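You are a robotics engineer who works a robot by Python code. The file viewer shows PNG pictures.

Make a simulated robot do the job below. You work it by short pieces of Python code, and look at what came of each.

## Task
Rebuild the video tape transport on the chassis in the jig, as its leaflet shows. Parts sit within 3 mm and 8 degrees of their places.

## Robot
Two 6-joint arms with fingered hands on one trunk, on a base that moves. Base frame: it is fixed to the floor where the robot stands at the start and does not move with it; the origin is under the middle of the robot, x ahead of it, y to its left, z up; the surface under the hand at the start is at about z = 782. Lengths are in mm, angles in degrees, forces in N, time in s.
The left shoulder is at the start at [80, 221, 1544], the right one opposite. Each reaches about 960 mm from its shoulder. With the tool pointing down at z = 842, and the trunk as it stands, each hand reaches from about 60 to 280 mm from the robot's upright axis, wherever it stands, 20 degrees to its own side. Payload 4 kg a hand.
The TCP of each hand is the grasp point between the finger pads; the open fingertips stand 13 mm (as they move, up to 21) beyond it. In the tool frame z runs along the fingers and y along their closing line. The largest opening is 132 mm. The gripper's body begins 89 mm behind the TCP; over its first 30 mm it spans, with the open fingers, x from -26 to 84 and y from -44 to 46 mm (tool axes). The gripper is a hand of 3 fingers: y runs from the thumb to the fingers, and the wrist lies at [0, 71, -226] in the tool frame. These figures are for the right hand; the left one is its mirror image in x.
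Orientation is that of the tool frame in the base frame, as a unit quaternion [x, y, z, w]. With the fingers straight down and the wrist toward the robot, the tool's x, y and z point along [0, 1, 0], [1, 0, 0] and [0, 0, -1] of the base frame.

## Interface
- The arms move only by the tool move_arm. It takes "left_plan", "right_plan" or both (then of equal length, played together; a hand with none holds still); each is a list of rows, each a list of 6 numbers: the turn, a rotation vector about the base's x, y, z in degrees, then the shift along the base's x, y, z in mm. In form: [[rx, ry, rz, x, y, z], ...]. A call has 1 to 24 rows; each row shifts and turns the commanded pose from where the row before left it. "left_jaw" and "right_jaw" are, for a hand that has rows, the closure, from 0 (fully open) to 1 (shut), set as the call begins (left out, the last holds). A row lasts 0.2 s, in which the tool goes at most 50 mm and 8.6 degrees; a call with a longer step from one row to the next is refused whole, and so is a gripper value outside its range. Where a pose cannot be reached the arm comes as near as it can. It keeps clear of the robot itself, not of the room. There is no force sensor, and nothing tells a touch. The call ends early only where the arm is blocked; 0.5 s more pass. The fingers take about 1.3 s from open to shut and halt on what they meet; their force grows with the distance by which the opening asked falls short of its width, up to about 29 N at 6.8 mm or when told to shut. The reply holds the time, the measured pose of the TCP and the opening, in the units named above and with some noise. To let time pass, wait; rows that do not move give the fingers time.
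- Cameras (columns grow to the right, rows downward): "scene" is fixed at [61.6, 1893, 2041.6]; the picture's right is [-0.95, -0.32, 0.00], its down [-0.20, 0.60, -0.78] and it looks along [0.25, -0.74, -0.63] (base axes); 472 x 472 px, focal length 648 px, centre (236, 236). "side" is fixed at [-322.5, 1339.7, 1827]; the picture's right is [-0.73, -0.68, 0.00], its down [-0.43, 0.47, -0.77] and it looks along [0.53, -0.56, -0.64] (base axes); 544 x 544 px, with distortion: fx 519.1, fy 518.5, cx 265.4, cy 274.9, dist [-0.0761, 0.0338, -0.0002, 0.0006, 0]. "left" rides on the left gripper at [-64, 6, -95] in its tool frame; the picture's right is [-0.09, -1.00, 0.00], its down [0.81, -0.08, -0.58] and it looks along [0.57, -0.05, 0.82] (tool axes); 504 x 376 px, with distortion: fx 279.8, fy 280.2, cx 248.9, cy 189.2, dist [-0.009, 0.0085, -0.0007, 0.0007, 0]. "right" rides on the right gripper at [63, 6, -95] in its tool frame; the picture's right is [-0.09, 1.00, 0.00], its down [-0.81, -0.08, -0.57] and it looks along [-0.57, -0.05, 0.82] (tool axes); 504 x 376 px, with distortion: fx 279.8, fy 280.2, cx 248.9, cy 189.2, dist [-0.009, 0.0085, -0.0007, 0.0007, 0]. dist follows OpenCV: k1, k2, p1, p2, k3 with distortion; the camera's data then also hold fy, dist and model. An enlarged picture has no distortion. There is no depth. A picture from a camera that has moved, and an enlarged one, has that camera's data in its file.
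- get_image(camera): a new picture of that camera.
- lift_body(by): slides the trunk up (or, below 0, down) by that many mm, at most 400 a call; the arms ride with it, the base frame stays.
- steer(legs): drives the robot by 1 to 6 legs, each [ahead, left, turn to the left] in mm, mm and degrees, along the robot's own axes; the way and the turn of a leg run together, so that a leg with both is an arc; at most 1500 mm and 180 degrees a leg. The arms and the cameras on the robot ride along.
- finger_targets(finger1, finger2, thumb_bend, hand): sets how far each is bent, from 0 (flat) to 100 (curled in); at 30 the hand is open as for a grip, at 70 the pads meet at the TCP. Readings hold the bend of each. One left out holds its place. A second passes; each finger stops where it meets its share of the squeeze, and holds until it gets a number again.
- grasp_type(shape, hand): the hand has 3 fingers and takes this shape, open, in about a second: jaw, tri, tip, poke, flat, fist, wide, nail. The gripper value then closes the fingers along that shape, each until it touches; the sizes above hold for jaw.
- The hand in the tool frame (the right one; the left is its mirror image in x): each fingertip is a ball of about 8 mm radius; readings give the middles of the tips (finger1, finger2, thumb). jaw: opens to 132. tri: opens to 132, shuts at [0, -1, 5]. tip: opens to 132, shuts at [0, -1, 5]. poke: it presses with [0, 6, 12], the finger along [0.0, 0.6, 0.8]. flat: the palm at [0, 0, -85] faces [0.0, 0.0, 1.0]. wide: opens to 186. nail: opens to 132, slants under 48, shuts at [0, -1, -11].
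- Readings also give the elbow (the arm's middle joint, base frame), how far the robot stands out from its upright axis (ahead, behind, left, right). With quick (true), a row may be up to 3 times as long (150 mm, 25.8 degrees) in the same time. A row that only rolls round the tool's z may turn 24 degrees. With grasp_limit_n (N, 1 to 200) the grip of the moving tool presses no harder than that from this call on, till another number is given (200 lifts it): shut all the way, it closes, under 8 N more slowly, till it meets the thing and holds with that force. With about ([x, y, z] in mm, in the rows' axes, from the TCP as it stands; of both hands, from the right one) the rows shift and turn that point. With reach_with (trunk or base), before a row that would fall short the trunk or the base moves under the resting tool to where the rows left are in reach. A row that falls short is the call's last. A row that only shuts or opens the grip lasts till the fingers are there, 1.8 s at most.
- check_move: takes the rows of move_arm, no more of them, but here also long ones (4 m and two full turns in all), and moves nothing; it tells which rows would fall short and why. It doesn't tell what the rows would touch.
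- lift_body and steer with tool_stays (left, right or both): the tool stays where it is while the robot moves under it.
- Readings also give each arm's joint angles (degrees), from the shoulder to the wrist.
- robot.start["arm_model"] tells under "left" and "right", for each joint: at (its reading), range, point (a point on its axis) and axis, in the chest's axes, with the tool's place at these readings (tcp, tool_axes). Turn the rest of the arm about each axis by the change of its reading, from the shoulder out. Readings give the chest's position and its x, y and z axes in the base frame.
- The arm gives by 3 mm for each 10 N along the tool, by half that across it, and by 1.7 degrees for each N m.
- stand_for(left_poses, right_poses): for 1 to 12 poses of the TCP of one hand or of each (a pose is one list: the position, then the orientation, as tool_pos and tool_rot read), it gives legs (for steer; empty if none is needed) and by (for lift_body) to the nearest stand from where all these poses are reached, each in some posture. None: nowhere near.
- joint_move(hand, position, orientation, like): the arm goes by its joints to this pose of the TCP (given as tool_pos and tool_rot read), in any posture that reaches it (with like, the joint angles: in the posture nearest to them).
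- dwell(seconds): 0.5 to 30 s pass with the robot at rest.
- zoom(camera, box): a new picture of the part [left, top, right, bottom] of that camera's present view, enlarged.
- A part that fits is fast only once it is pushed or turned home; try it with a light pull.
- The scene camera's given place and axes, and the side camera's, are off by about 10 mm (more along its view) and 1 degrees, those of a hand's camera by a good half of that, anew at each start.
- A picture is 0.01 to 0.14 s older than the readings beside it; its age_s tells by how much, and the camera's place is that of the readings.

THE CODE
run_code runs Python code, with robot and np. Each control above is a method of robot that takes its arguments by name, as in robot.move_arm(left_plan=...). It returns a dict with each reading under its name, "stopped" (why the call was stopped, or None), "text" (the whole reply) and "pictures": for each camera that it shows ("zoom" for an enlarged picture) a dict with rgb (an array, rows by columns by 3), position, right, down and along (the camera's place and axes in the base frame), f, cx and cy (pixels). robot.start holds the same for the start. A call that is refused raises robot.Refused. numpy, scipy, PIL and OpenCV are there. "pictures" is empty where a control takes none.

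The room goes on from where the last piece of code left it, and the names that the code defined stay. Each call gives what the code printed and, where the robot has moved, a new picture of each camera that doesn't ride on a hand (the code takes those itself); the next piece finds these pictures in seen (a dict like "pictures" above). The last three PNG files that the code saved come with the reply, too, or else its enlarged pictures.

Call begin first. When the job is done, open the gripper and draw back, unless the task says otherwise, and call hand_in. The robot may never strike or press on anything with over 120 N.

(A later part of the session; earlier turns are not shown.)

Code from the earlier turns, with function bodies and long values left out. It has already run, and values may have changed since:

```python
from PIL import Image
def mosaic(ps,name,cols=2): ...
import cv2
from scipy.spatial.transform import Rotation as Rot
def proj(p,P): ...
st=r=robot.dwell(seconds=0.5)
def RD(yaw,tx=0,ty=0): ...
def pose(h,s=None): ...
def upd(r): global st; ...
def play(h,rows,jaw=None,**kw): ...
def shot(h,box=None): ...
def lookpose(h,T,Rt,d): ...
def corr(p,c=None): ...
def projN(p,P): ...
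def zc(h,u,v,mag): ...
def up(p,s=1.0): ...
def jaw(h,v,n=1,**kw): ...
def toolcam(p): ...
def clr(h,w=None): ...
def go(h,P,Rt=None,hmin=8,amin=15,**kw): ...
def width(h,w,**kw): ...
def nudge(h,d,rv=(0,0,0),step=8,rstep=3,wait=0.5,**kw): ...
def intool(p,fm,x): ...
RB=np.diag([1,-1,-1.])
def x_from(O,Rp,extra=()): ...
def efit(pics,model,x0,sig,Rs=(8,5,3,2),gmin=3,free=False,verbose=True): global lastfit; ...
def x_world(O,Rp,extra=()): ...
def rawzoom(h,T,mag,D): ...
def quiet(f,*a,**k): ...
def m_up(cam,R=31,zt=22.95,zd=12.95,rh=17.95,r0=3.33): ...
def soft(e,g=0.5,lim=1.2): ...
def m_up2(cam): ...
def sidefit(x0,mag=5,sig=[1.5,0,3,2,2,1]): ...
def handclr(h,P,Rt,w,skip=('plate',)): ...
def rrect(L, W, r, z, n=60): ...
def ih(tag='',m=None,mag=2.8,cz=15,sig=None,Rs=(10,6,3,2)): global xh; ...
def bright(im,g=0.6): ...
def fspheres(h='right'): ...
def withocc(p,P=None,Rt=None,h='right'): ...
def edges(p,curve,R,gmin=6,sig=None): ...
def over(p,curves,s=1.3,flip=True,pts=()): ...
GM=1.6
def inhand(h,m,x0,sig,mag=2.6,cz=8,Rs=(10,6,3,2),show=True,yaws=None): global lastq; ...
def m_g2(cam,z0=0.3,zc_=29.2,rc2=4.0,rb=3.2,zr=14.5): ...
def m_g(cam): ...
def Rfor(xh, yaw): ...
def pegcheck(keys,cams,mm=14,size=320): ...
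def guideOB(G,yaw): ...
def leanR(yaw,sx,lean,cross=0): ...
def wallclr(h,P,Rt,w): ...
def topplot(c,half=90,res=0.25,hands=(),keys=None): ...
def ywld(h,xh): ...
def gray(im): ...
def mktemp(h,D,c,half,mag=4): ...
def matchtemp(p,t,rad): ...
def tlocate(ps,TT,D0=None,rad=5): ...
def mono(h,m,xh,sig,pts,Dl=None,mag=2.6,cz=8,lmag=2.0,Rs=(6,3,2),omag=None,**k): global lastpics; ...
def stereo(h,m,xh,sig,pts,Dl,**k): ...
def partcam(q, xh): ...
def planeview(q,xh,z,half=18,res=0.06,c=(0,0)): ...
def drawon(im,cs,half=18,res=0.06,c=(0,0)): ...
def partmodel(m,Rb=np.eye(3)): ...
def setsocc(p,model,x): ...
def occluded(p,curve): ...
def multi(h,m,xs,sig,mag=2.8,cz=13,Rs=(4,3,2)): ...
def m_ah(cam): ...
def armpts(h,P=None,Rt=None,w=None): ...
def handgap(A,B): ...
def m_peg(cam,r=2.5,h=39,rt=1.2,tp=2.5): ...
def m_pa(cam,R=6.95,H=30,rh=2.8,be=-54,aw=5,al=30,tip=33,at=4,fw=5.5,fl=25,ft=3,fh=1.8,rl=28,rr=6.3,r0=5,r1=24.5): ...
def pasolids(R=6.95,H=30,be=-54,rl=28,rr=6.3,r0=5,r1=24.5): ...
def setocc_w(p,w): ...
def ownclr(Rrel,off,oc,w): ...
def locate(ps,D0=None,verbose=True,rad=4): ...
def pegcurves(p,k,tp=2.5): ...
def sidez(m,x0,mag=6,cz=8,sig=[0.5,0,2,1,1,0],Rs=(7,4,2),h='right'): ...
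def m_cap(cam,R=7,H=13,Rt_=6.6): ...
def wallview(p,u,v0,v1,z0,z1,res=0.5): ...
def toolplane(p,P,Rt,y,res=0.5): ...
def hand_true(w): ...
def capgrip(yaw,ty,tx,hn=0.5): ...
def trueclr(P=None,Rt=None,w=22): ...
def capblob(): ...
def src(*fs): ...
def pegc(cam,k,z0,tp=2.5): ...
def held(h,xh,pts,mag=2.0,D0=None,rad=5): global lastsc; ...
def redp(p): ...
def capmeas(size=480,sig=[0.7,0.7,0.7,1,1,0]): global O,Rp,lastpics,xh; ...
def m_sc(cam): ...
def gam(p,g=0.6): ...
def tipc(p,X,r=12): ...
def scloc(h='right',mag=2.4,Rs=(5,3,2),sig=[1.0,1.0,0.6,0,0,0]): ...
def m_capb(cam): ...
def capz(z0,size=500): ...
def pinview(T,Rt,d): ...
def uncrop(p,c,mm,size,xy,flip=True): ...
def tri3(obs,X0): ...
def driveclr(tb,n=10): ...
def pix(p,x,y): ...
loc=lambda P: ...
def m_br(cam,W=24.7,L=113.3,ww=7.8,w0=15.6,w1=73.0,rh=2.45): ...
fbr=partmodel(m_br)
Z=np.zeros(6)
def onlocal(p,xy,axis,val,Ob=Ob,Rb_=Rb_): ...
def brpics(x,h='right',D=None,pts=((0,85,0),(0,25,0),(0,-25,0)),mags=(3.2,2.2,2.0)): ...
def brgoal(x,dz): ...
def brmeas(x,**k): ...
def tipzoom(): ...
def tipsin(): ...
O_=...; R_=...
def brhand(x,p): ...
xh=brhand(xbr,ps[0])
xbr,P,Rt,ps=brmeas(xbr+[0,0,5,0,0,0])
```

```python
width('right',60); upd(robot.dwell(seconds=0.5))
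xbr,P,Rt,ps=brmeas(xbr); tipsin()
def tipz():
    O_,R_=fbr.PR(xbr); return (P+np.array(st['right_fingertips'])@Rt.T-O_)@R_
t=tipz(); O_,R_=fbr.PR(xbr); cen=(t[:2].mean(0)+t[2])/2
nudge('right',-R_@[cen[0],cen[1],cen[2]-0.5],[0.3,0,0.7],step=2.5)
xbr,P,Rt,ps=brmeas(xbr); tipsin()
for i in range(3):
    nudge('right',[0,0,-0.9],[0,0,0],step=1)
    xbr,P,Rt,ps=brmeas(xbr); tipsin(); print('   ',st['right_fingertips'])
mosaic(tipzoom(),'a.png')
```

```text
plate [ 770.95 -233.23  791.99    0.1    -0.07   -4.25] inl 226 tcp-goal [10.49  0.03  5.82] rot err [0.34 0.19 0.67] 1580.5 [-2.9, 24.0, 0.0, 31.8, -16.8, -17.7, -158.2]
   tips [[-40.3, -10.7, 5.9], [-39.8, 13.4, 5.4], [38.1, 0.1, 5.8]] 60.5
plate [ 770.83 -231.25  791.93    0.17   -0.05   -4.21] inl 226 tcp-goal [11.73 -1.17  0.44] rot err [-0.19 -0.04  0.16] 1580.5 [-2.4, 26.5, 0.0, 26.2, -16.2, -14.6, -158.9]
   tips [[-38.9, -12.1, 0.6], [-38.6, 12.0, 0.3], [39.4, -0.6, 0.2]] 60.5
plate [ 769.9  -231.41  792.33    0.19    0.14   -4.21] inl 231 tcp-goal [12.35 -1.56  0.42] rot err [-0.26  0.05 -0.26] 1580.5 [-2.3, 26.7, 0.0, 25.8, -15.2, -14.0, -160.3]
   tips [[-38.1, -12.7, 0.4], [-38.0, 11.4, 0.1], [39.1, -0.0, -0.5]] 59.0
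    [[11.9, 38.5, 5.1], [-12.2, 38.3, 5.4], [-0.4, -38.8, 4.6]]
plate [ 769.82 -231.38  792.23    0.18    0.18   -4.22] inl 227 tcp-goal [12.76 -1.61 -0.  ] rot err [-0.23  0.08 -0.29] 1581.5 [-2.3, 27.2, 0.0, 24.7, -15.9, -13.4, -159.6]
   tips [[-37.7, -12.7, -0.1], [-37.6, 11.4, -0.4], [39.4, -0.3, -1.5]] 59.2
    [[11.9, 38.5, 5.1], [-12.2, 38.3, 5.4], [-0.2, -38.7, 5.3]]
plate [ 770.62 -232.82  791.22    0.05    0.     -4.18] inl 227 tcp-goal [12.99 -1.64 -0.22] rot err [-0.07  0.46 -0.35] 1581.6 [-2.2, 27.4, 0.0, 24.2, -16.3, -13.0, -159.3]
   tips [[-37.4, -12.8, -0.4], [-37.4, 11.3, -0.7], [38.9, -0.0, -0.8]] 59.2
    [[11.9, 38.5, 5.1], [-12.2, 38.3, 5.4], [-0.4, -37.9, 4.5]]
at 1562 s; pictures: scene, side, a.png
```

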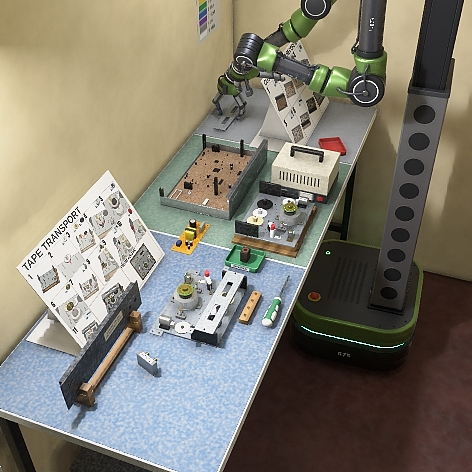

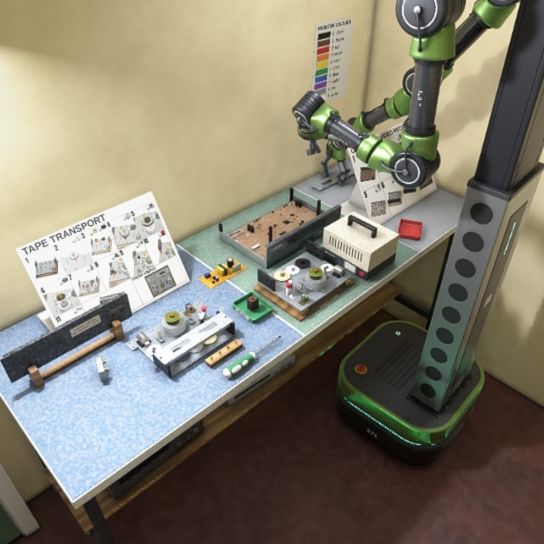

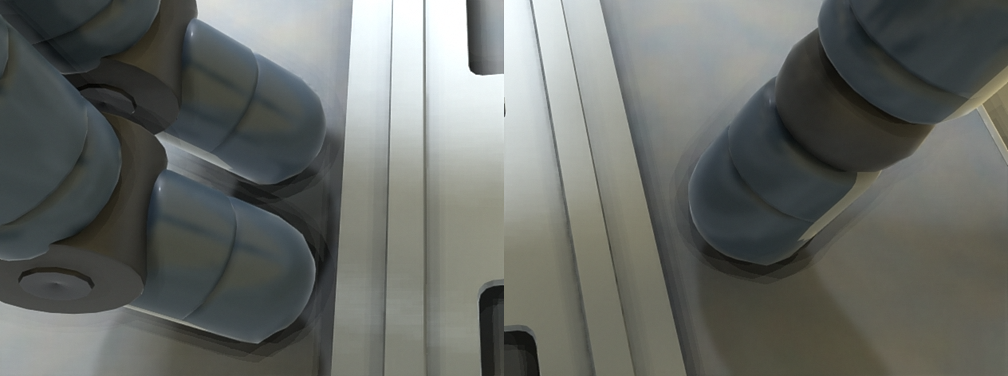

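```python
nudge('right',[0,0,8],[0,0,0],step=4)
nudge('right',[-8,0,35],[0,0,0],step=12)
print(go('left',[690,70,1090],RD(-168,-10,30)))
Rl=RD(-165,-10,30); Pl=lookpose('left',np.array([775,-200,795.]),Rl,430)
print(go('left',Pl,Rl)); upd(robot.dwell(seconds=0.5))
print(clr('right',132))
ims=[]
def sidetips(mm=110,size=480):
    P,Rt=pose('right'); p=rawzoom('left',P,6,Z); return up(p)
width('right',50); ims.append(sidetips()); print('jaw',st['right_fingertips'],st['right_bend'])
upd(robot.grasp_type(shape='nail',hand='right')); print(st['right_gripper_width'],st['right_fingertips'])
for w in (70,60,54,50,46,36):
    width('right',w); upd(robot.dwell(seconds=0.5)); print(w,st['right_gripper_width'],st['right_fingertips'],st['right_bend'])
    if w in (60,50,36): ims.append(sidetips())
mosaic(ims,'a.png')
```

```text
((95, 'leaf2'), (203, 'wall'), 21.4)
((59, 'case'), (185, 'stab'), 15.6)
((14, 'wall'), (15, 'leaf2'))
jaw [[11.8, 31.3, 5.4], [-12.0, 32.6, 5.7], [0.7, -33.0, 3.7]] [55.0, 55.0, 55.0]
130.5 [[12.7, 72.9, 5.5], [-12.0, 71.8, 5.5], [0.0, -73.2, 5.4]]
70 70.2 [[12.5, 43.1, 3.9], [-12.2, 42.7, 3.1], [-0.3, -44.3, 3.2]] [49.0, 49.0, 48.0]
60 60.2 [[12.2, 37.8, -2.1], [-12.2, 38.2, -3.4], [0.1, -39.4, -4.1]] [53.0, 53.0, 48.0]
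54 54.7 [[11.7, 35.5, -6.2], [-12.0, 35.0, -5.8], [0.3, -36.1, -6.5]] [56.0, 56.0, 48.0]
50 49.3 [[11.8, 32.7, -9.9], [-11.4, 32.7, -9.7], [0.3, -34.0, -11.2]] [58.0, 58.0, 48.0]
46 46.2 [[12.4, 31.3, -10.9], [-11.9, 30.6, -11.2], [0.5, -32.5, -12.4]] [60.0, 60.0, 48.0]
36 35.4 [[12.3, 25.0, -10.8], [-12.4, 25.9, -11.0], [-0.2, -27.5, -12.3]] [64.0, 64.0, 48.0]
at 1581 s; pictures: scene, side, a.png
```

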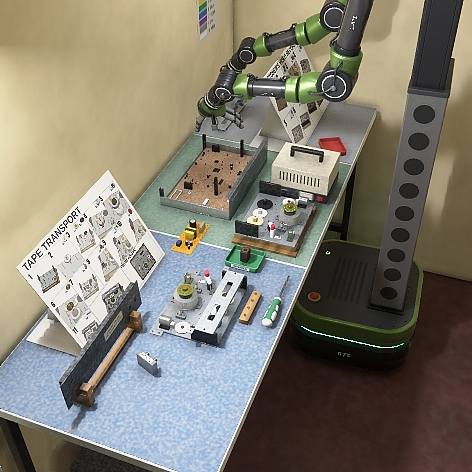

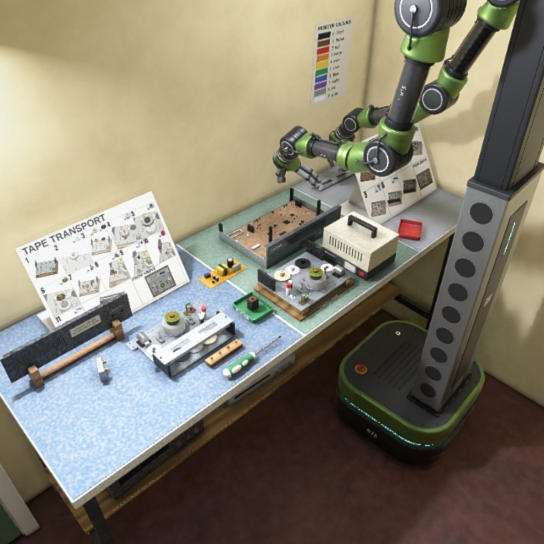

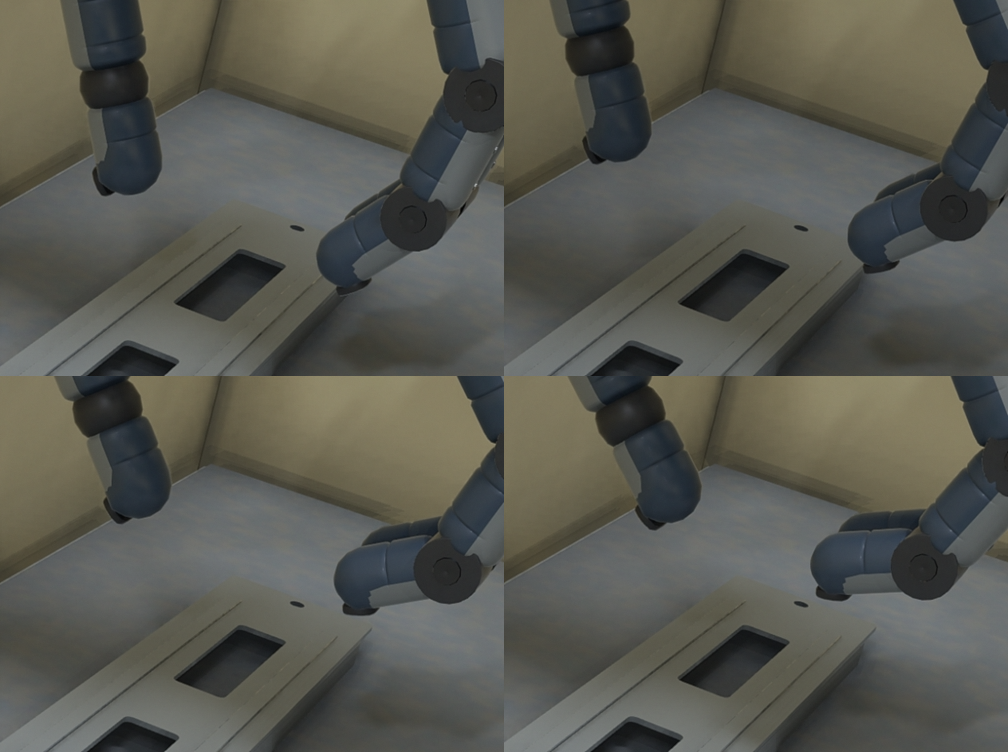

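```python
def sideplane(p,P,Rt,tx,c,hw=22,hh=18,res=0.09):
    ys=c[0]-hw+np.arange(int(2*hw/res))*res; zs=c[1]-hh+np.arange(int(2*hh/res))*res
    Y,Zz=np.meshgrid(ys,zs); W=P+np.c_[np.full(Y.size,tx),Y.ravel(),Zz.ravel()]@Rt.T
    uv=projN(p,W).astype(np.float32).reshape(*Y.shape,2); im=cv2.remap(np.asarray(p['rgb']).astype(np.uint8),uv[...,0],uv[...,1],cv2.INTER_CUBIC)
    im=(255*(im/255.)**0.6).astype(np.uint8)
    for k in range(-4,5):
        x=int((hw+5*k)/res); y=int((hh+5*k)/res)
        cv2.line(im,(x,0),(x,8),(255,0,0),1); cv2.line(im,(0,y),(8,y),(255,0,0),1)
    cv2.circle(im,(int(hw/res),int(hh/res)),int(8/res),(0,255,0),1); return im
width('right',49); upd(robot.dwell(seconds=0.5))
def tipprofiles():
    P,Rt=pose('right'); p=rawzoom('left',P+Rt@[0,0,-5],6,Z); t=np.array(st['right_fingertips']); print(t.tolist())
    return [sideplane(p,P,Rt,t[i,0],t[i,1:]) for i in (2,1)]
ims=tipprofiles()
width('right',56); upd(robot.dwell(seconds=0.5)); ims+=tipprofiles()
mosaic(ims,'a.png')
```

```text
[[12.3, 31.9, -9.9], [-11.8, 32.1, -9.8], [0.0, -32.5, -10.4]]
[[12.5, 35.9, -4.7], [-12.3, 35.6, -5.7], [-0.2, -36.6, -5.6]]
at 1583 s; pictures: scene, side, a.png
```

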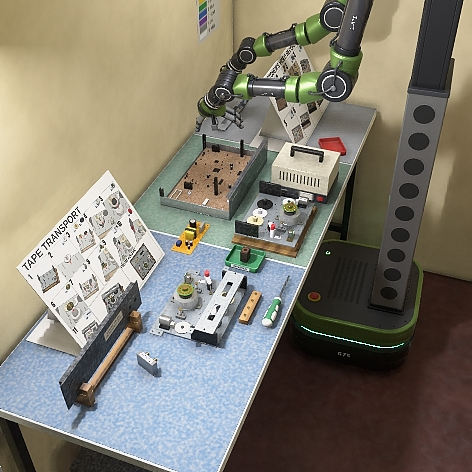

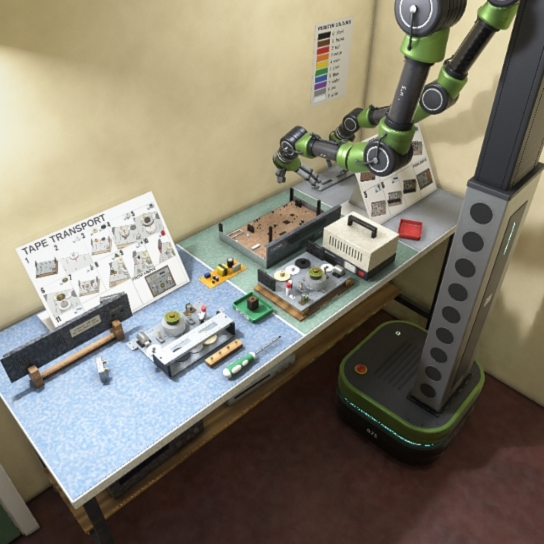

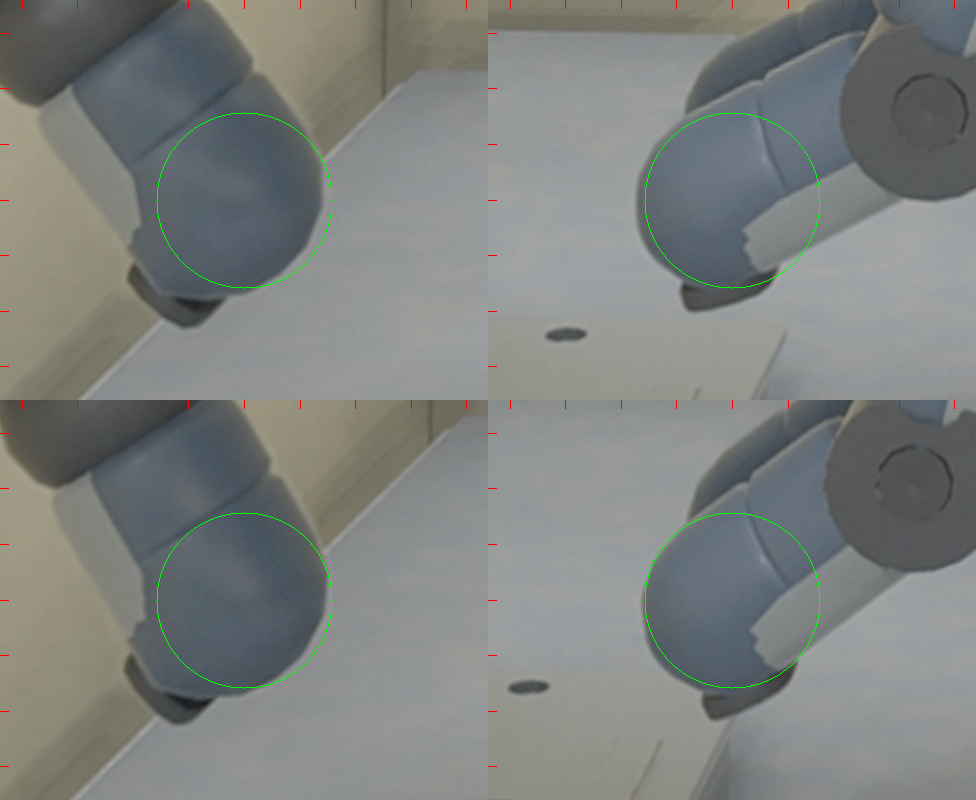

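```python
upd(robot.grasp_type(shape='jaw',hand='right')); width('right',58); upd(robot.dwell(seconds=0.5))
def brgoal(x,dz):
    O_,R_=fbr.PR(x); Rg=RD(180+x[5],-1.0,0); return O_+[0,0,4.5+dz],Rg
def brm(g=None):
    global xbr,P,Rt,ps
    xbr,P,Rt,ps=quiet(brmeas,xbr if g is None else g); O_,R_=fbr.PR(xbr); t=(P+np.array(st['right_fingertips'])@Rt.T-O_)@R_; Pg,Rg=brgoal(xbr,0)
    print('plate z %.2f tilt %.2f %.2f yaw %.2f inl %d | tcp-goal'%(xbr[2],xbr[3],xbr[4],xbr[5],lastfit['inl']),P-Pg,'| tips',np.round(t,1).tolist(),st['right_gripper_width'])
brm()
for dz in (10,3,0.5):
    Pg,Rg=brgoal(xbr,dz); nudge('right',Pg-P,soft(Rot.from_matrix(Rg@Rt.T).as_rotvec(degrees=True),lim=0.7),step=8 if dz>5 else 3); brm()
nudge('right',[0,0,-2.0],[0,0,0],step=1); brm()
ims=tipprofiles(); mosaic(ims+[sidetips()],'a.png')
```

```text
plate z 792.40 tilt 0.22 -0.05 yaw -4.18 inl 276 | tcp-goal [-8.96 -1.16 40.58] | tips [[-45.4, -13.8, 41.1], [-45.1, 9.6, 40.9], [29.0, -1.4, 40.3]] 57.1
plate z 792.04 tilt 0.18 0.02 yaw -4.22 inl 232 | tcp-goal [ 1.56  0.7  10.9 ] | tips [[-35.0, -11.3, 11.4], [-34.8, 12.1, 11.2], [39.3, 1.1, 10.6]] 57.5
plate z 793.15 tilt 0.06 0.02 yaw -4.19 inl 217 | tcp-goal [-0.41  0.85  1.85] | tips [[-37.1, -11.1, 2.3], [-36.6, 12.3, 2.0], [37.3, 0.7, 1.6]] 57.5
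plate z 792.96 tilt 0.12 -0.05 yaw -4.25 inl 234 | tcp-goal [-0.37 -0.97  1.05] | tips [[-36.9, -12.9, 1.3], [-36.4, 10.5, 1.0], [37.6, -1.0, 1.1]] 57.5
plate z 792.25 tilt 0.16 -0.04 yaw -4.21 inl 230 | tcp-goal [-0.   -0.89 -0.32] | tips [[-36.5, -12.8, -0.2], [-36.1, 10.6, -0.5], [36.8, -1.0, 0.4]] 57.0
[[12.0, 36.5, 4.8], [-11.4, 36.1, 5.0], [0.0, -36.8, 3.4]]
at 1593 s; pictures: scene, side, a.png
```

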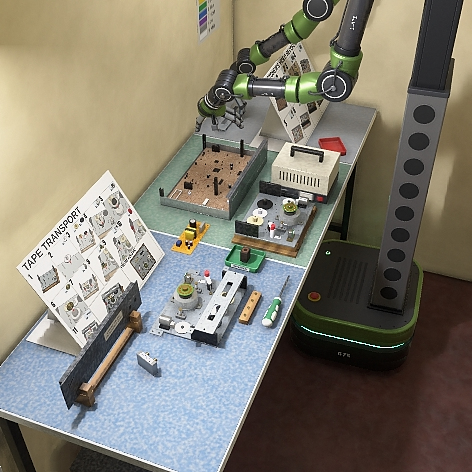

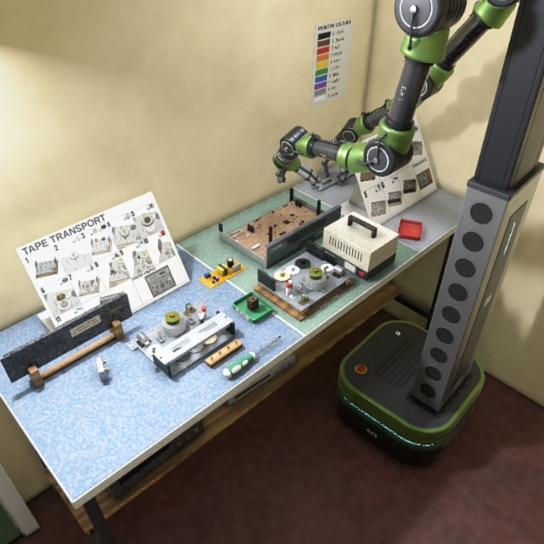

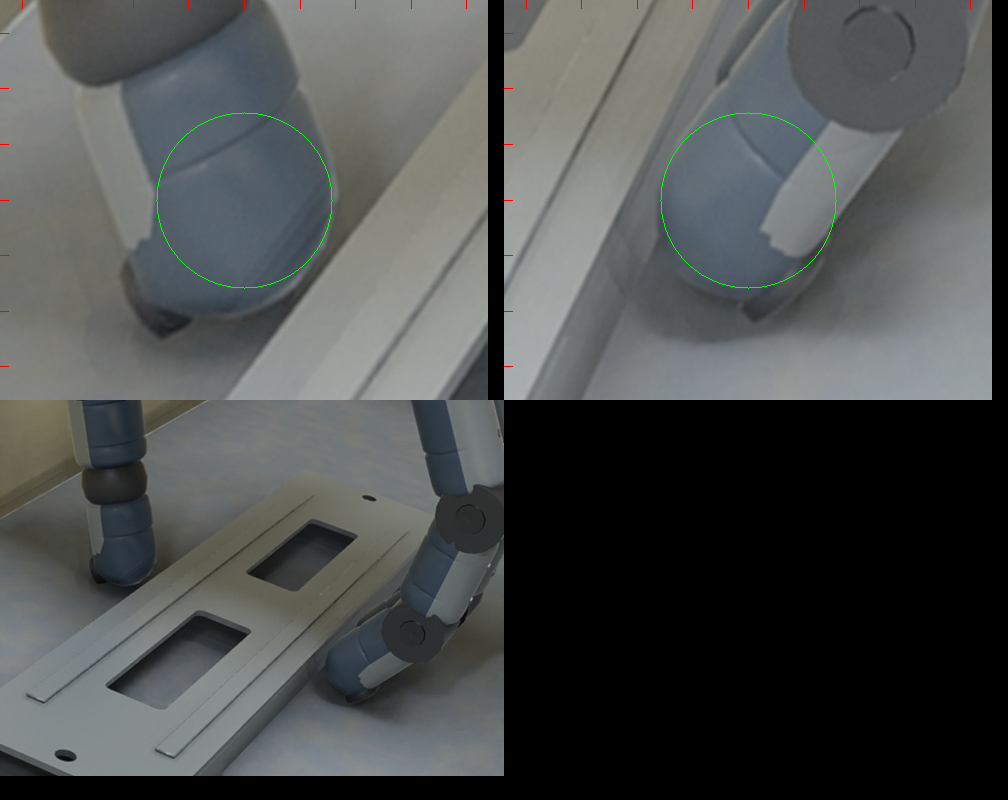

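```python
nudge('right',[0,0,-1.0],[0,0,0],step=1); brm()
jaw('right',1.0,grasp_limit_n=200); upd(robot.dwell(seconds=1.0)); brm(); print(st['right_bend'],st['right_fingertips'])
ims=tipprofiles()
for i in range(5):
    nudge('right',[0,0,1.0],[0,0,0],step=1); brm()
mosaic(ims+tipprofiles(),'a.png')
```

```text
plate z 792.23 tilt 0.16 -0.02 yaw -4.22 inl 223 | tcp-goal [ 0.07 -0.91 -0.66] | tips [[-36.4, -12.8, -0.7], [-36.0, 10.6, -0.9], [36.9, -1.0, 0.2]] 57.4
plate z 792.91 tilt 0.09 -0.35 yaw -4.00 inl 204 | tcp-goal [-0.27 -0.6  -1.42] | tips [[-30.4, -12.5, -0.8], [-31.1, 11.1, -1.9], [29.7, -1.0, -0.4]] 46.2
[57.0, 56.0, 56.0] [[12.1, 30.0, 4.5], [-11.5, 30.9, 5.5], [0.2, -30.0, 3.0]]
[[12.1, 30.0, 4.5], [-11.5, 30.9, 5.5], [0.2, -30.0, 3.0]]
plate z 792.53 tilt 0.08 -0.48 yaw -4.06 inl 209 | tcp-goal [-0.17 -0.6  -1.33] | tips [[-30.3, -12.5, -0.7], [-31.0, 11.1, -1.7], [29.8, -1.0, -0.4]] 46.2
plate z 793.40 tilt 0.04 -0.40 yaw -4.02 inl 202 | tcp-goal [-0.16 -0.57 -1.31] | tips [[-30.3, -12.5, -0.7], [-31.0, 11.1, -1.7], [29.8, -1.0, -0.4]] 46.2
plate z 793.60 tilt 0.04 -0.39 yaw -4.02 inl 195 | tcp-goal [-0.17 -0.57 -1.32] | tips [[-30.3, -12.5, -0.7], [-31.0, 11.1, -1.7], [29.8, -1.0, -0.4]] 46.2
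plate z 795.32 tilt 0.23 -0.42 yaw -3.99 inl 211 | tcp-goal [-0.14 -0.16 -1.33] | tips [[-30.3, -12.1, -0.7], [-31.0, 11.5, -1.7], [29.8, -0.6, -0.5]] 46.2
plate z 796.64 tilt 0.09 -0.37 yaw -4.06 inl 207 | tcp-goal [-0.25 -0.63 -1.26] | tips [[-30.3, -12.6, -0.6], [-31.1, 11.0, -1.7], [29.7, -1.0, -0.4]] 46.2
[[12.1, 30.0, 4.5], [-11.5, 30.9, 5.5], [0.2, -30.0, 3.0]]
at 1601 s; pictures: scene, side, a.png
```

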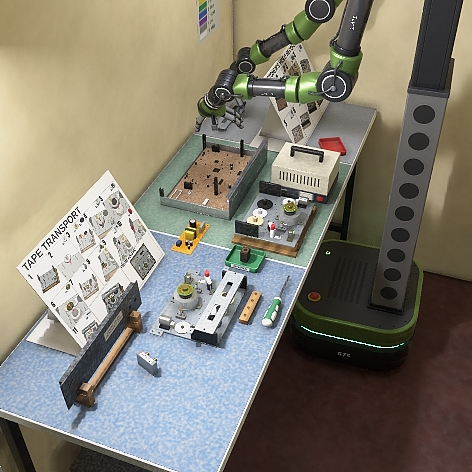

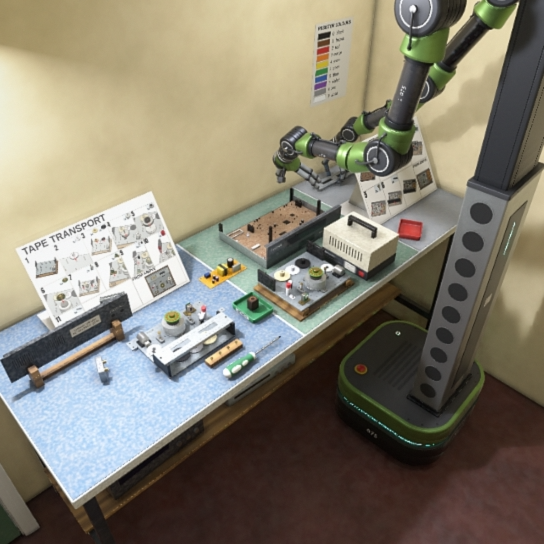

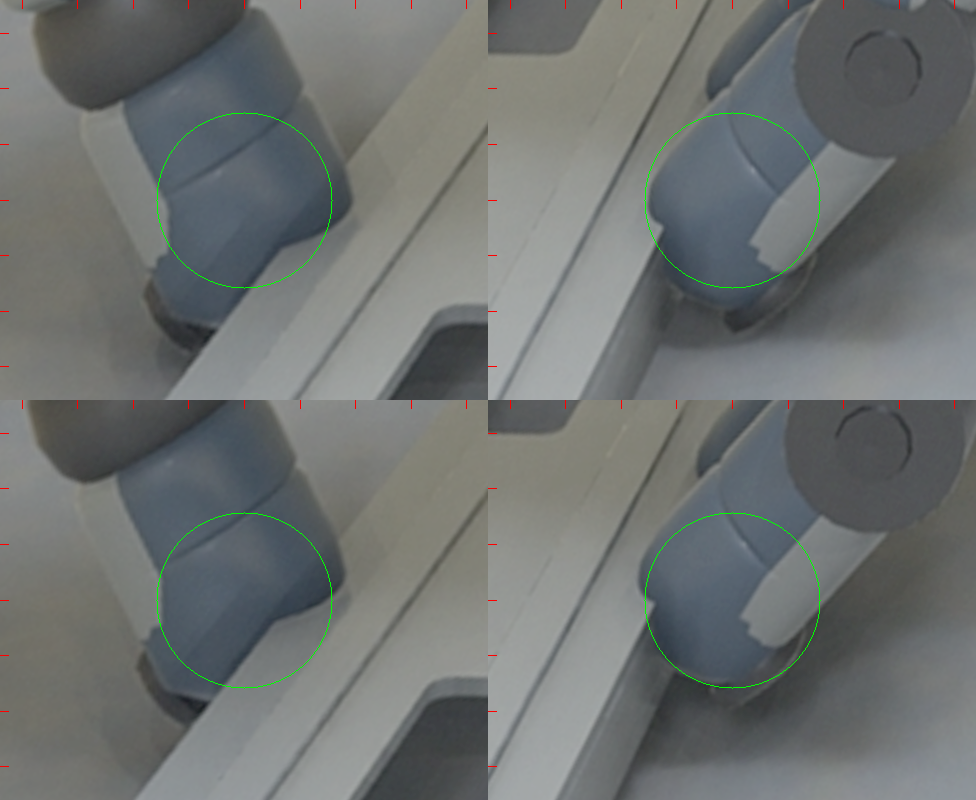

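```python
upd(robot.dwell(seconds=20)); brm()
play('right',[[0,0,0,0,0,6],[0,0,0,0,0,-5],[0,0,0,-6,8,0],[0,0,0,6,-8,0],[0,0,0,0,0,6],[0,0,0,0,0,-6]]); upd(robot.dwell(seconds=1)); 
brm(xbr+[0,0,1,0,0,0])
xh=brhand(xbr,ps[0]); print(xh,st['right_fingertips'],st['right_bend'])
mosaic([sidetips(),over(ps[1],fbr(xbr,ps[1]),s=1)],'a.png')
```

```text
plate z 796.70 tilt 0.50 -0.10 yaw -4.12 inl 210 | tcp-goal [-0.59 -0.56 -1.22] | tips [[-30.7, -12.6, -0.7], [-30.2, 12.0, -1.0], [29.4, -0.9, -0.2]] 45.8
plate z 798.66 tilt 0.44 -0.09 yaw -4.21 inl 207 | tcp-goal [-0.6  -0.62 -1.16] | tips [[-30.7, -12.6, -0.6], [-30.2, 12.0, -0.9], [29.4, -1.0, -0.1]] 45.8
[-0.67 -0.59  3.33  0.85  0.52 90.29] [[12.1, 30.0, 4.5], [-12.5, 29.7, 4.6], [0.2, -30.0, 3.0]] [57.0, 57.0, 56.0]
at 1624 s; pictures: scene, side, a.png
```

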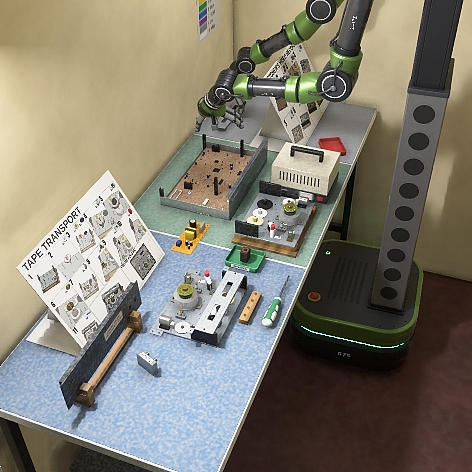

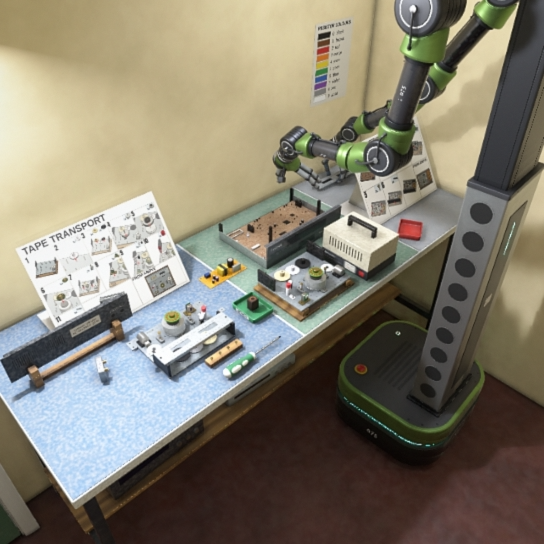

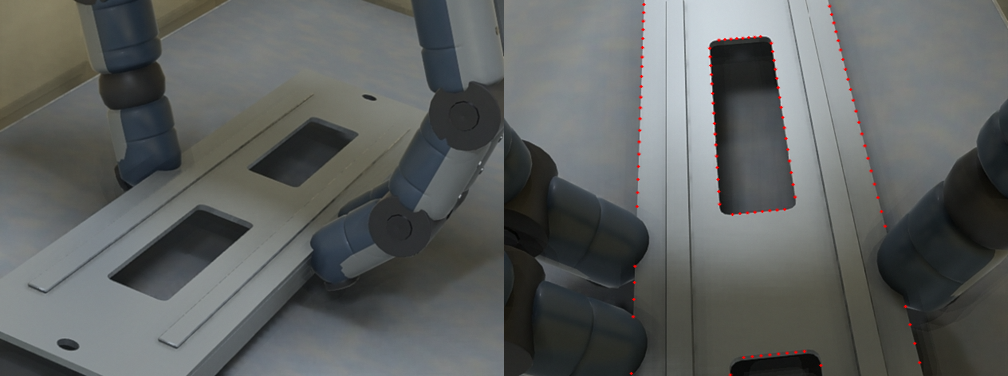

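```python
def ihb(tag=''):
    global xh,xbr,ps
    P,Rt=pose('right'); fh=partmodel(m_br,RB); O_,R_=fh.PR(xh); qs=[]
    pp=toolcam(shot('right'))
    for t,m_ in zip(((0,85,0),(0,25,0),(0,-25,0)),(3.2,2.2,2.0)):
        u,v=proj(pp,O_+R_@t); qs.append(withocc(toolcam(zc('right',u,v,m_)),h='right'))
    xh,_=efit(qs,fh,xh,[1,1,1,1,1,1],Rs=(8,5,3,2),gmin=GM,verbose=False); ps=qs
    print(tag,xh,lastfit['inl'],st['right_fingertips'],st['right_gripper_width'],'t',round(st['time_s']))
ihb('start'); ihb('again')
for k in range(3):
    for j in range(3):
        play('right',[[0,0,0,-6,10,2]]*2+[[0,0,-3,0,0,0]]*2+[[0,0,0,6,-10,-2]]*2+[[0,0,3,0,0,0]]*2+[[0,0,0,0,0,12],[0,0,0,0,0,-12]])
    upd(robot.dwell(seconds=15)); ihb(k)
```

```text
start [-0.62 -0.6   3.32  0.83  0.53 90.3 ] 207 [[12.1, 30.0, 4.5], [-12.5, 29.7, 4.6], [0.2, -30.0, 3.0]] 45.8 t 1624
again [-0.64 -0.59  3.34  0.82  0.54 90.28] 198 [[12.1, 30.0, 4.5], [-12.5, 29.7, 4.6], [0.2, -30.0, 3.0]] 45.8 t 1624
0 [-0.54 -1.17  3.62 -0.03  1.26 90.5 ] 198 [[11.9, 28.8, 5.0], [-12.5, 29.7, 4.6], [0.4, -31.2, 3.5]] 45.5 t 1646
1 [-0.62 -0.52  3.79  0.83 -0.04 90.38] 195 [[11.7, 29.9, 5.3], [-11.9, 30.4, 4.7], [-0.8, -29.9, 3.5]] 45.0 t 1669
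2 [-0.61 -0.71  3.77  0.66  0.96 90.2 ] 206 [[11.7, 29.9, 5.3], [-12.5, 29.7, 3.8], [-0.3, -30.6, 3.2]] 45.8 t 1692
at 1692 s; pictures: scene, side, 3921_zoom.png, 3922_zoom.png, 3923_zoom.png
```

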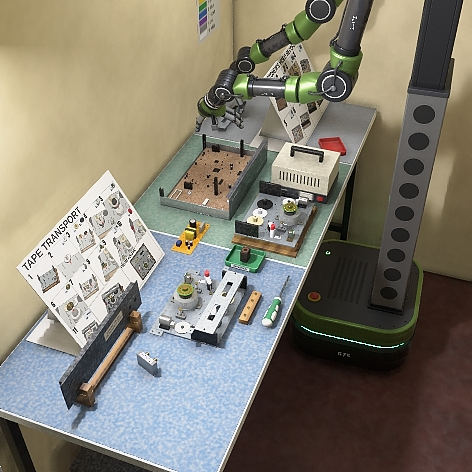

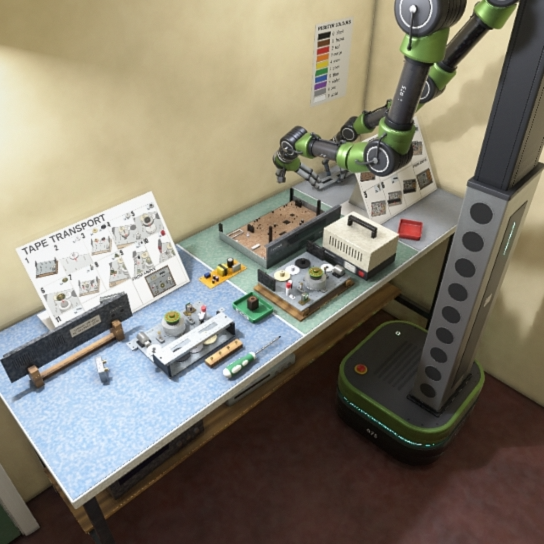

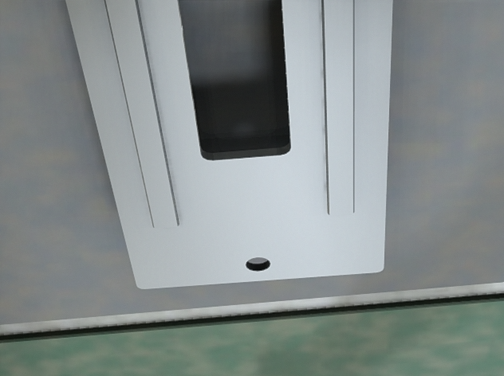

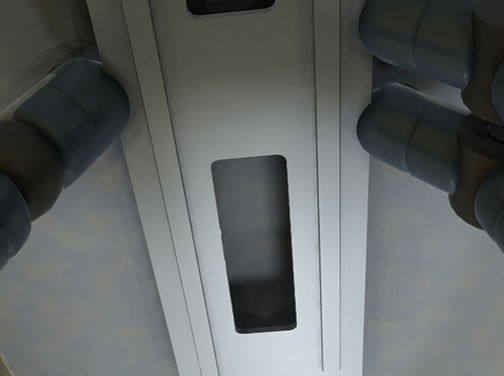

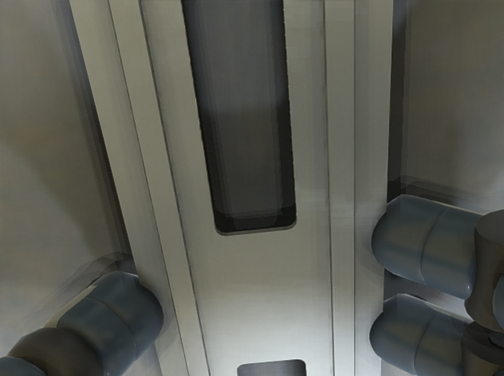

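```python
def wbr():
    global xbr
    P,Rt=pose('right'); fh=partmodel(m_br,RB); O_,R_=fh.PR(xh); xbr=x_world(P+Rt@O_,Rt@R_,[]); return xbr
print(wbr())
nudge('right',[0,0,792.6-xbr[2]+1.5],[0,0,0],step=2); nudge('right',[0,0,-1.5],[0,0,0],step=1); ihb('down'); print(wbr())
width('right',57); upd(robot.dwell(seconds=0.5)); brm()
nudge('right',[0,0,2.5],[0,0,0],step=2); brm()
```

```text
[ 771.18 -232.22  797.52    1.19    0.47   -4.11]
down [-0.61 -0.72  3.72  0.71 -0.02 90.23] 200 [[11.7, 29.9, 5.3], [-12.5, 29.7, 3.8], [-0.3, -30.6, 3.2]] 45.8 t 1694
[ 771.   -232.32  792.37    0.29    0.25   -3.91]
plate z 792.80 tilt 0.14 0.06 yaw -3.89 inl 225 | tcp-goal [-0.6  -0.48 -0.45] | tips [[-36.2, -12.0, -1.0], [-35.5, 12.4, -0.4], [35.3, -1.0, 0.7]] 55.6
plate z 791.94 tilt 0.16 0.05 yaw -3.87 inl 238 | tcp-goal [-0.75 -0.31  1.83] | tips [[-37.2, -12.8, 2.2], [-37.4, 11.9, 0.7], [37.2, -0.5, 1.1]] 57.2
at 1698 s; pictures: scene, side, 3944_zoom.png, 3946_zoom.png, 3948_zoom.png
```

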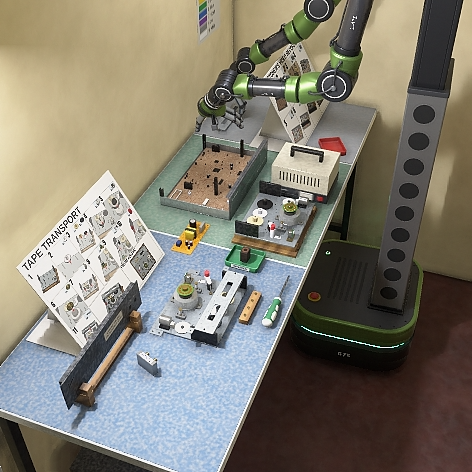

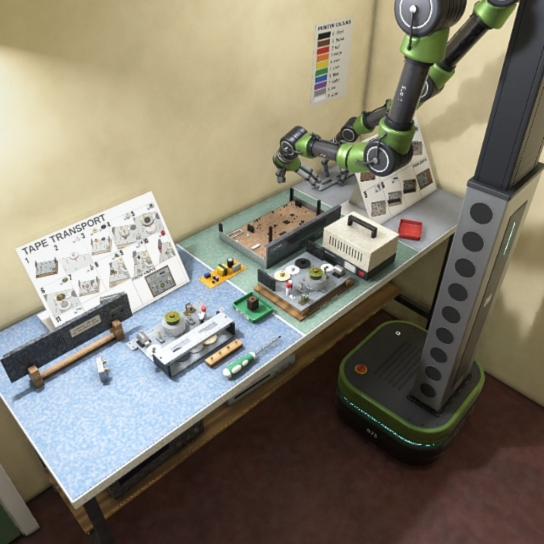

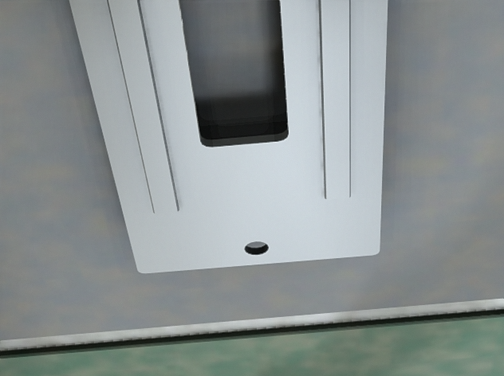

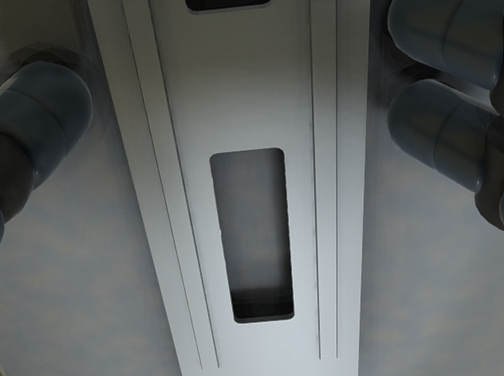

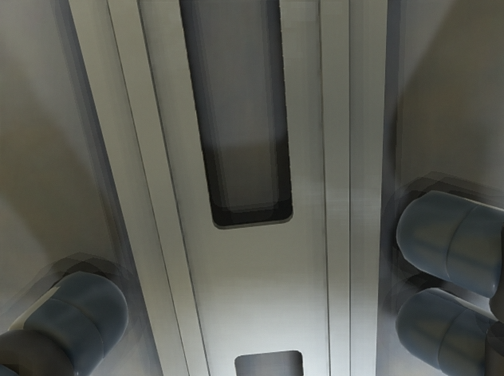

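```python
Pg,Rg=brgoal(xbr,0.4); nudge('right',Pg-P,soft(Rot.from_matrix(Rg@Rt.T).as_rotvec(degrees=True),lim=0.7),step=2); brm()
nudge('right',[0,0,-2.2],[0,0,0],step=1); brm()
nudge('right',[0,0,-2.0],[0,0,0],step=1); brm()
width('right',44,grasp_limit_n=200); upd(robot.dwell(seconds=1.0)); brm(); xh=brhand(xbr,ps[0]); ihb('closed')
nudge('right',[0,0,4],[0,0,0],step=1); ihb('unloaded'); print(wbr())
nudge('right',[0,0,3],[0,0,0],step=1); ihb('up'); print(wbr())
mosaic([sidetips()],'a.png',1)
```

```text
plate z 791.89 tilt 0.28 -0.01 yaw -3.98 inl 203 | tcp-goal [0.65 0.77 0.32] | tips [[-35.9, -11.6, 0.7], [-36.1, 13.1, -0.8], [38.5, 0.6, -0.4]] 57.0
plate z 792.23 tilt 0.18 0.01 yaw -3.99 inl 218 | tcp-goal [ 1.8   0.25 -0.14] | tips [[-34.6, -12.0, -0.1], [-34.8, 12.7, -1.6], [38.5, -1.1, 0.7]] 55.6
plate z 791.08 tilt 0.15 0.00 yaw -3.91 inl 212 | tcp-goal [ 2.46  0.34 -0.81] | tips [[-34.0, -11.9, -0.8], [-34.2, 13.1, -0.9], [40.0, 0.5, -0.0]] 56.3
plate z 792.18 tilt 0.34 -0.29 yaw -2.75 inl 199 | tcp-goal [ 0.39  0.8  -1.39] | tips [[-31.0, -11.2, -1.3], [-31.3, 13.2, -1.9], [29.8, -0.1, -0.2]] 46.9
closed [ 0.38  0.31  3.18  0.94  0.18 91.41] 206 [[12.8, 31.0, 5.0], [-11.6, 31.9, 5.5], [0.2, -29.5, 2.8]] 46.9 t 1704
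unloaded [ 0.37 -0.08  3.8   0.99  0.12 91.34] 202 [[12.8, 31.0, 5.0], [-11.6, 31.9, 5.5], [0.3, -32.0, 3.3]] 46.6 t 1706
[ 771.39 -232.27  791.39    0.08   -0.03   -2.79]
up [ 0.34 -0.12  3.82  0.96  0.05 91.28] 210 [[12.8, 31.0, 5.0], [-11.6, 31.9, 5.5], [0.3, -32.0, 3.3]] 46.6 t 1708
[ 772.03 -232.64  795.57    0.1    -0.08   -2.85]
at 1708 s; pictures: scene, side, a.png
```

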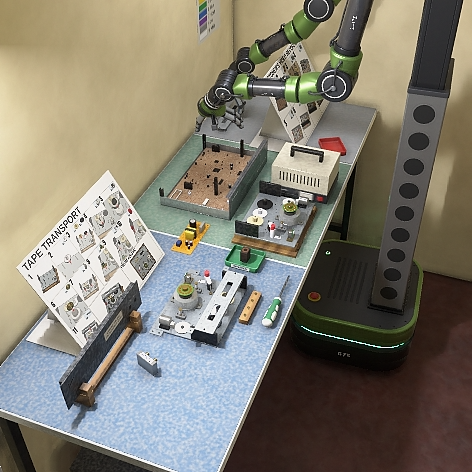

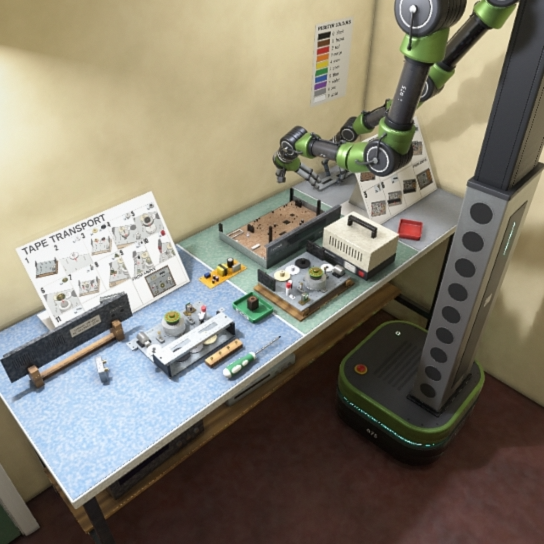

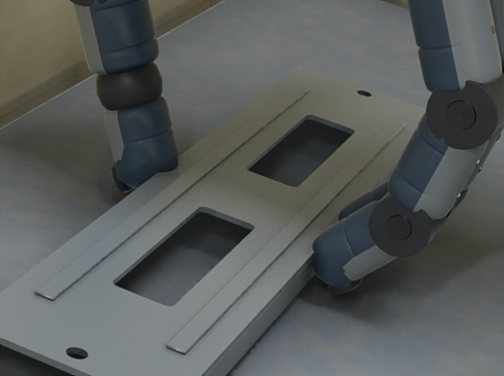

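```python
for k in range(4):
    for j in range(3):
        play('right',[[0,0,0,-6,10,2]]*2+[[0,0,-3,0,0,0]]*2+[[0,0,0,6,-10,-2]]*2+[[0,0,3,0,0,0]]*2+[[0,0,0,0,0,12],[0,0,0,0,0,-12]])
    upd(robot.dwell(seconds=15)); ihb(k)
    if xh[2]>5: break
mosaic([sidetips()],'a.png',1)
```

```text
0 [-7.07 -0.84  8.83  1.11  0.01 90.61] 158 [[12.5, 30.3, 4.9], [-11.8, 29.7, 5.4], [0.2, -31.0, 4.2]] 44.1 t 1731
at 1731 s; pictures: scene, side, a.png
```

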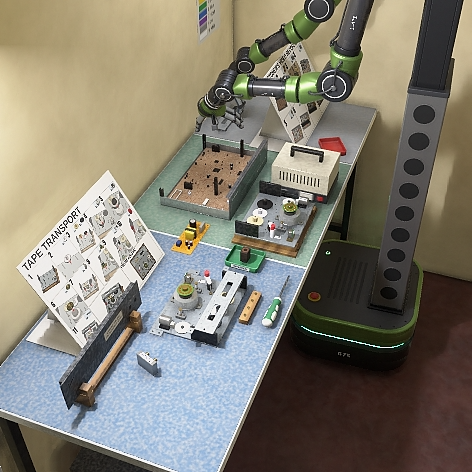

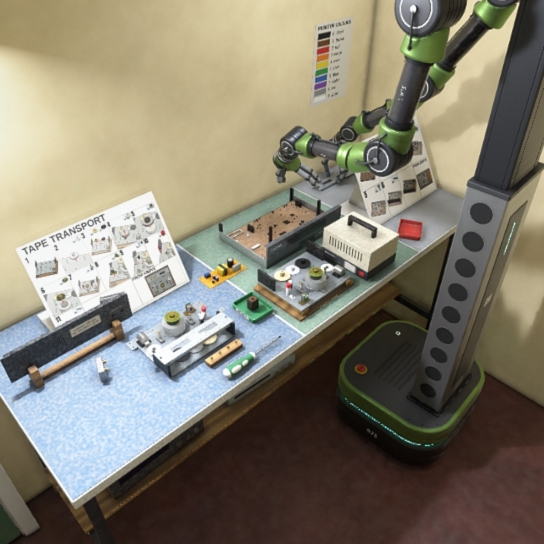

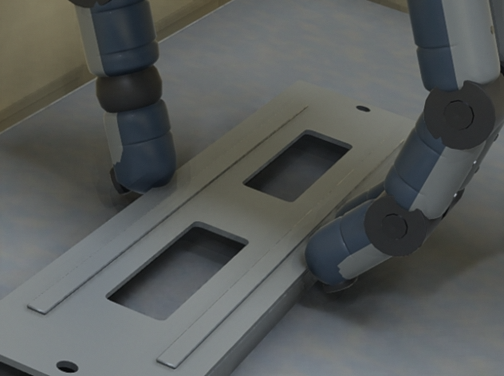

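```python
width('right',60); nudge('right',[0,0,40],[0,0,0],step=10)
wbr_=None
xbr=np.r_[xbr[0],xbr[1]+7,792.3,0,0,-3.5]; brm(); brm()
print(go('left',[690,110,1010],RD(-160,-5,15))); upd(robot.dwell(seconds=0.5))
fl_=corr(shot('left')); fr=corr(shot('right'))
cw=rawzoom('left',[760,15,830],2.0,Z); sh=rawzoom('left',[690,-60,785],4,Z)
mosaic([up(fl_),up(fr),up(cw),up(sh)],'a.png')
```

```text
plate z 792.04 tilt 0.01 0.01 yaw -3.62 inl 233 | tcp-goal [-2.03 -3.11 44.87] | tips [[-39.9, -15.2, 44.2], [-39.8, 9.4, 44.0], [37.3, -4.4, 44.0]] 60.2
plate z 792.05 tilt 0.16 0.09 yaw -3.61 inl 278 | tcp-goal [-1.77  1.1  44.86] | tips [[-40.0, -10.9, 44.2], [-39.9, 13.7, 43.9], [37.2, -0.1, 44.0]] 60.2
((69, 'case'), (188, 'stab'), 17.5)
at 1735 s; pictures: scene, side, a.png
```

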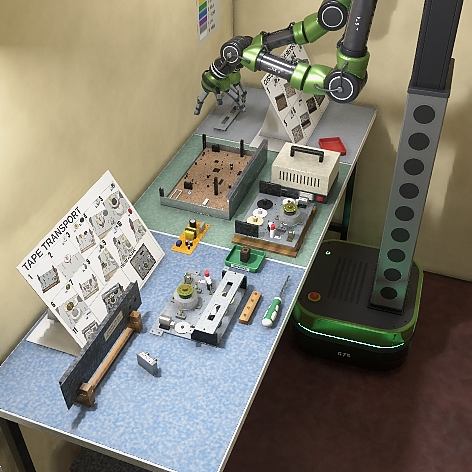

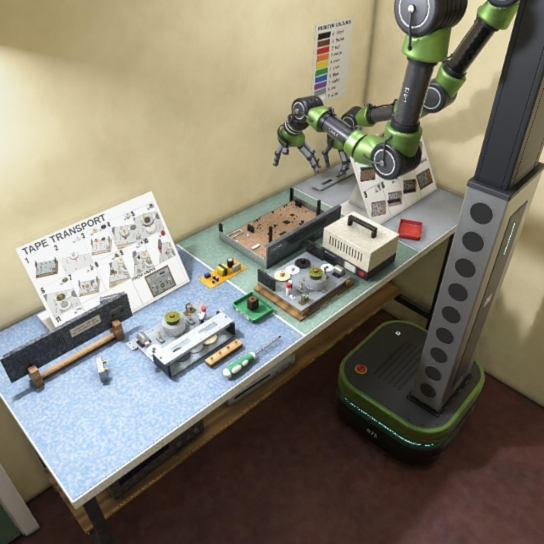

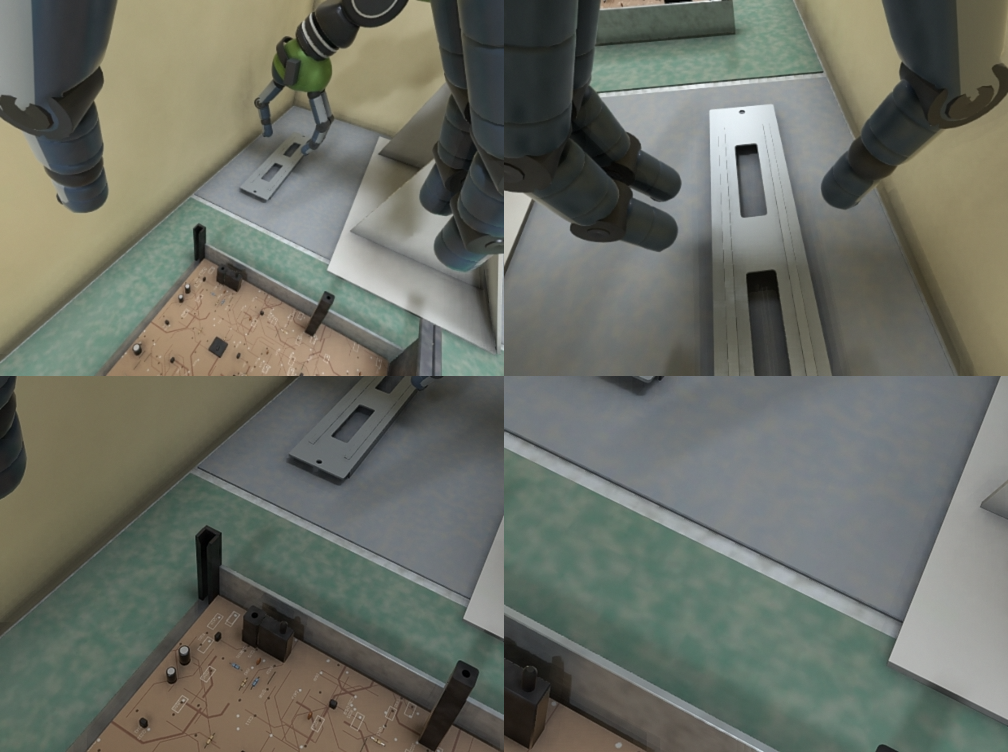

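```python
cwL=rawzoom('left',[745,15,815],2.6,Z)
print(go('right',[768,-170,890],RD(172,0,0))); upd(robot.dwell(seconds=0.5))
cwR=rawzoom('right',[745,15,815],2.6,Z)
Image.fromarray(np.concatenate([up(cwL,1.9),up(cwR,1.9)],0)).save('a.png')
```

```text
((17, 'wall'), (26, 'leaf2'), 7.6)
at 1737 s; pictures: scene, side, a.png
```

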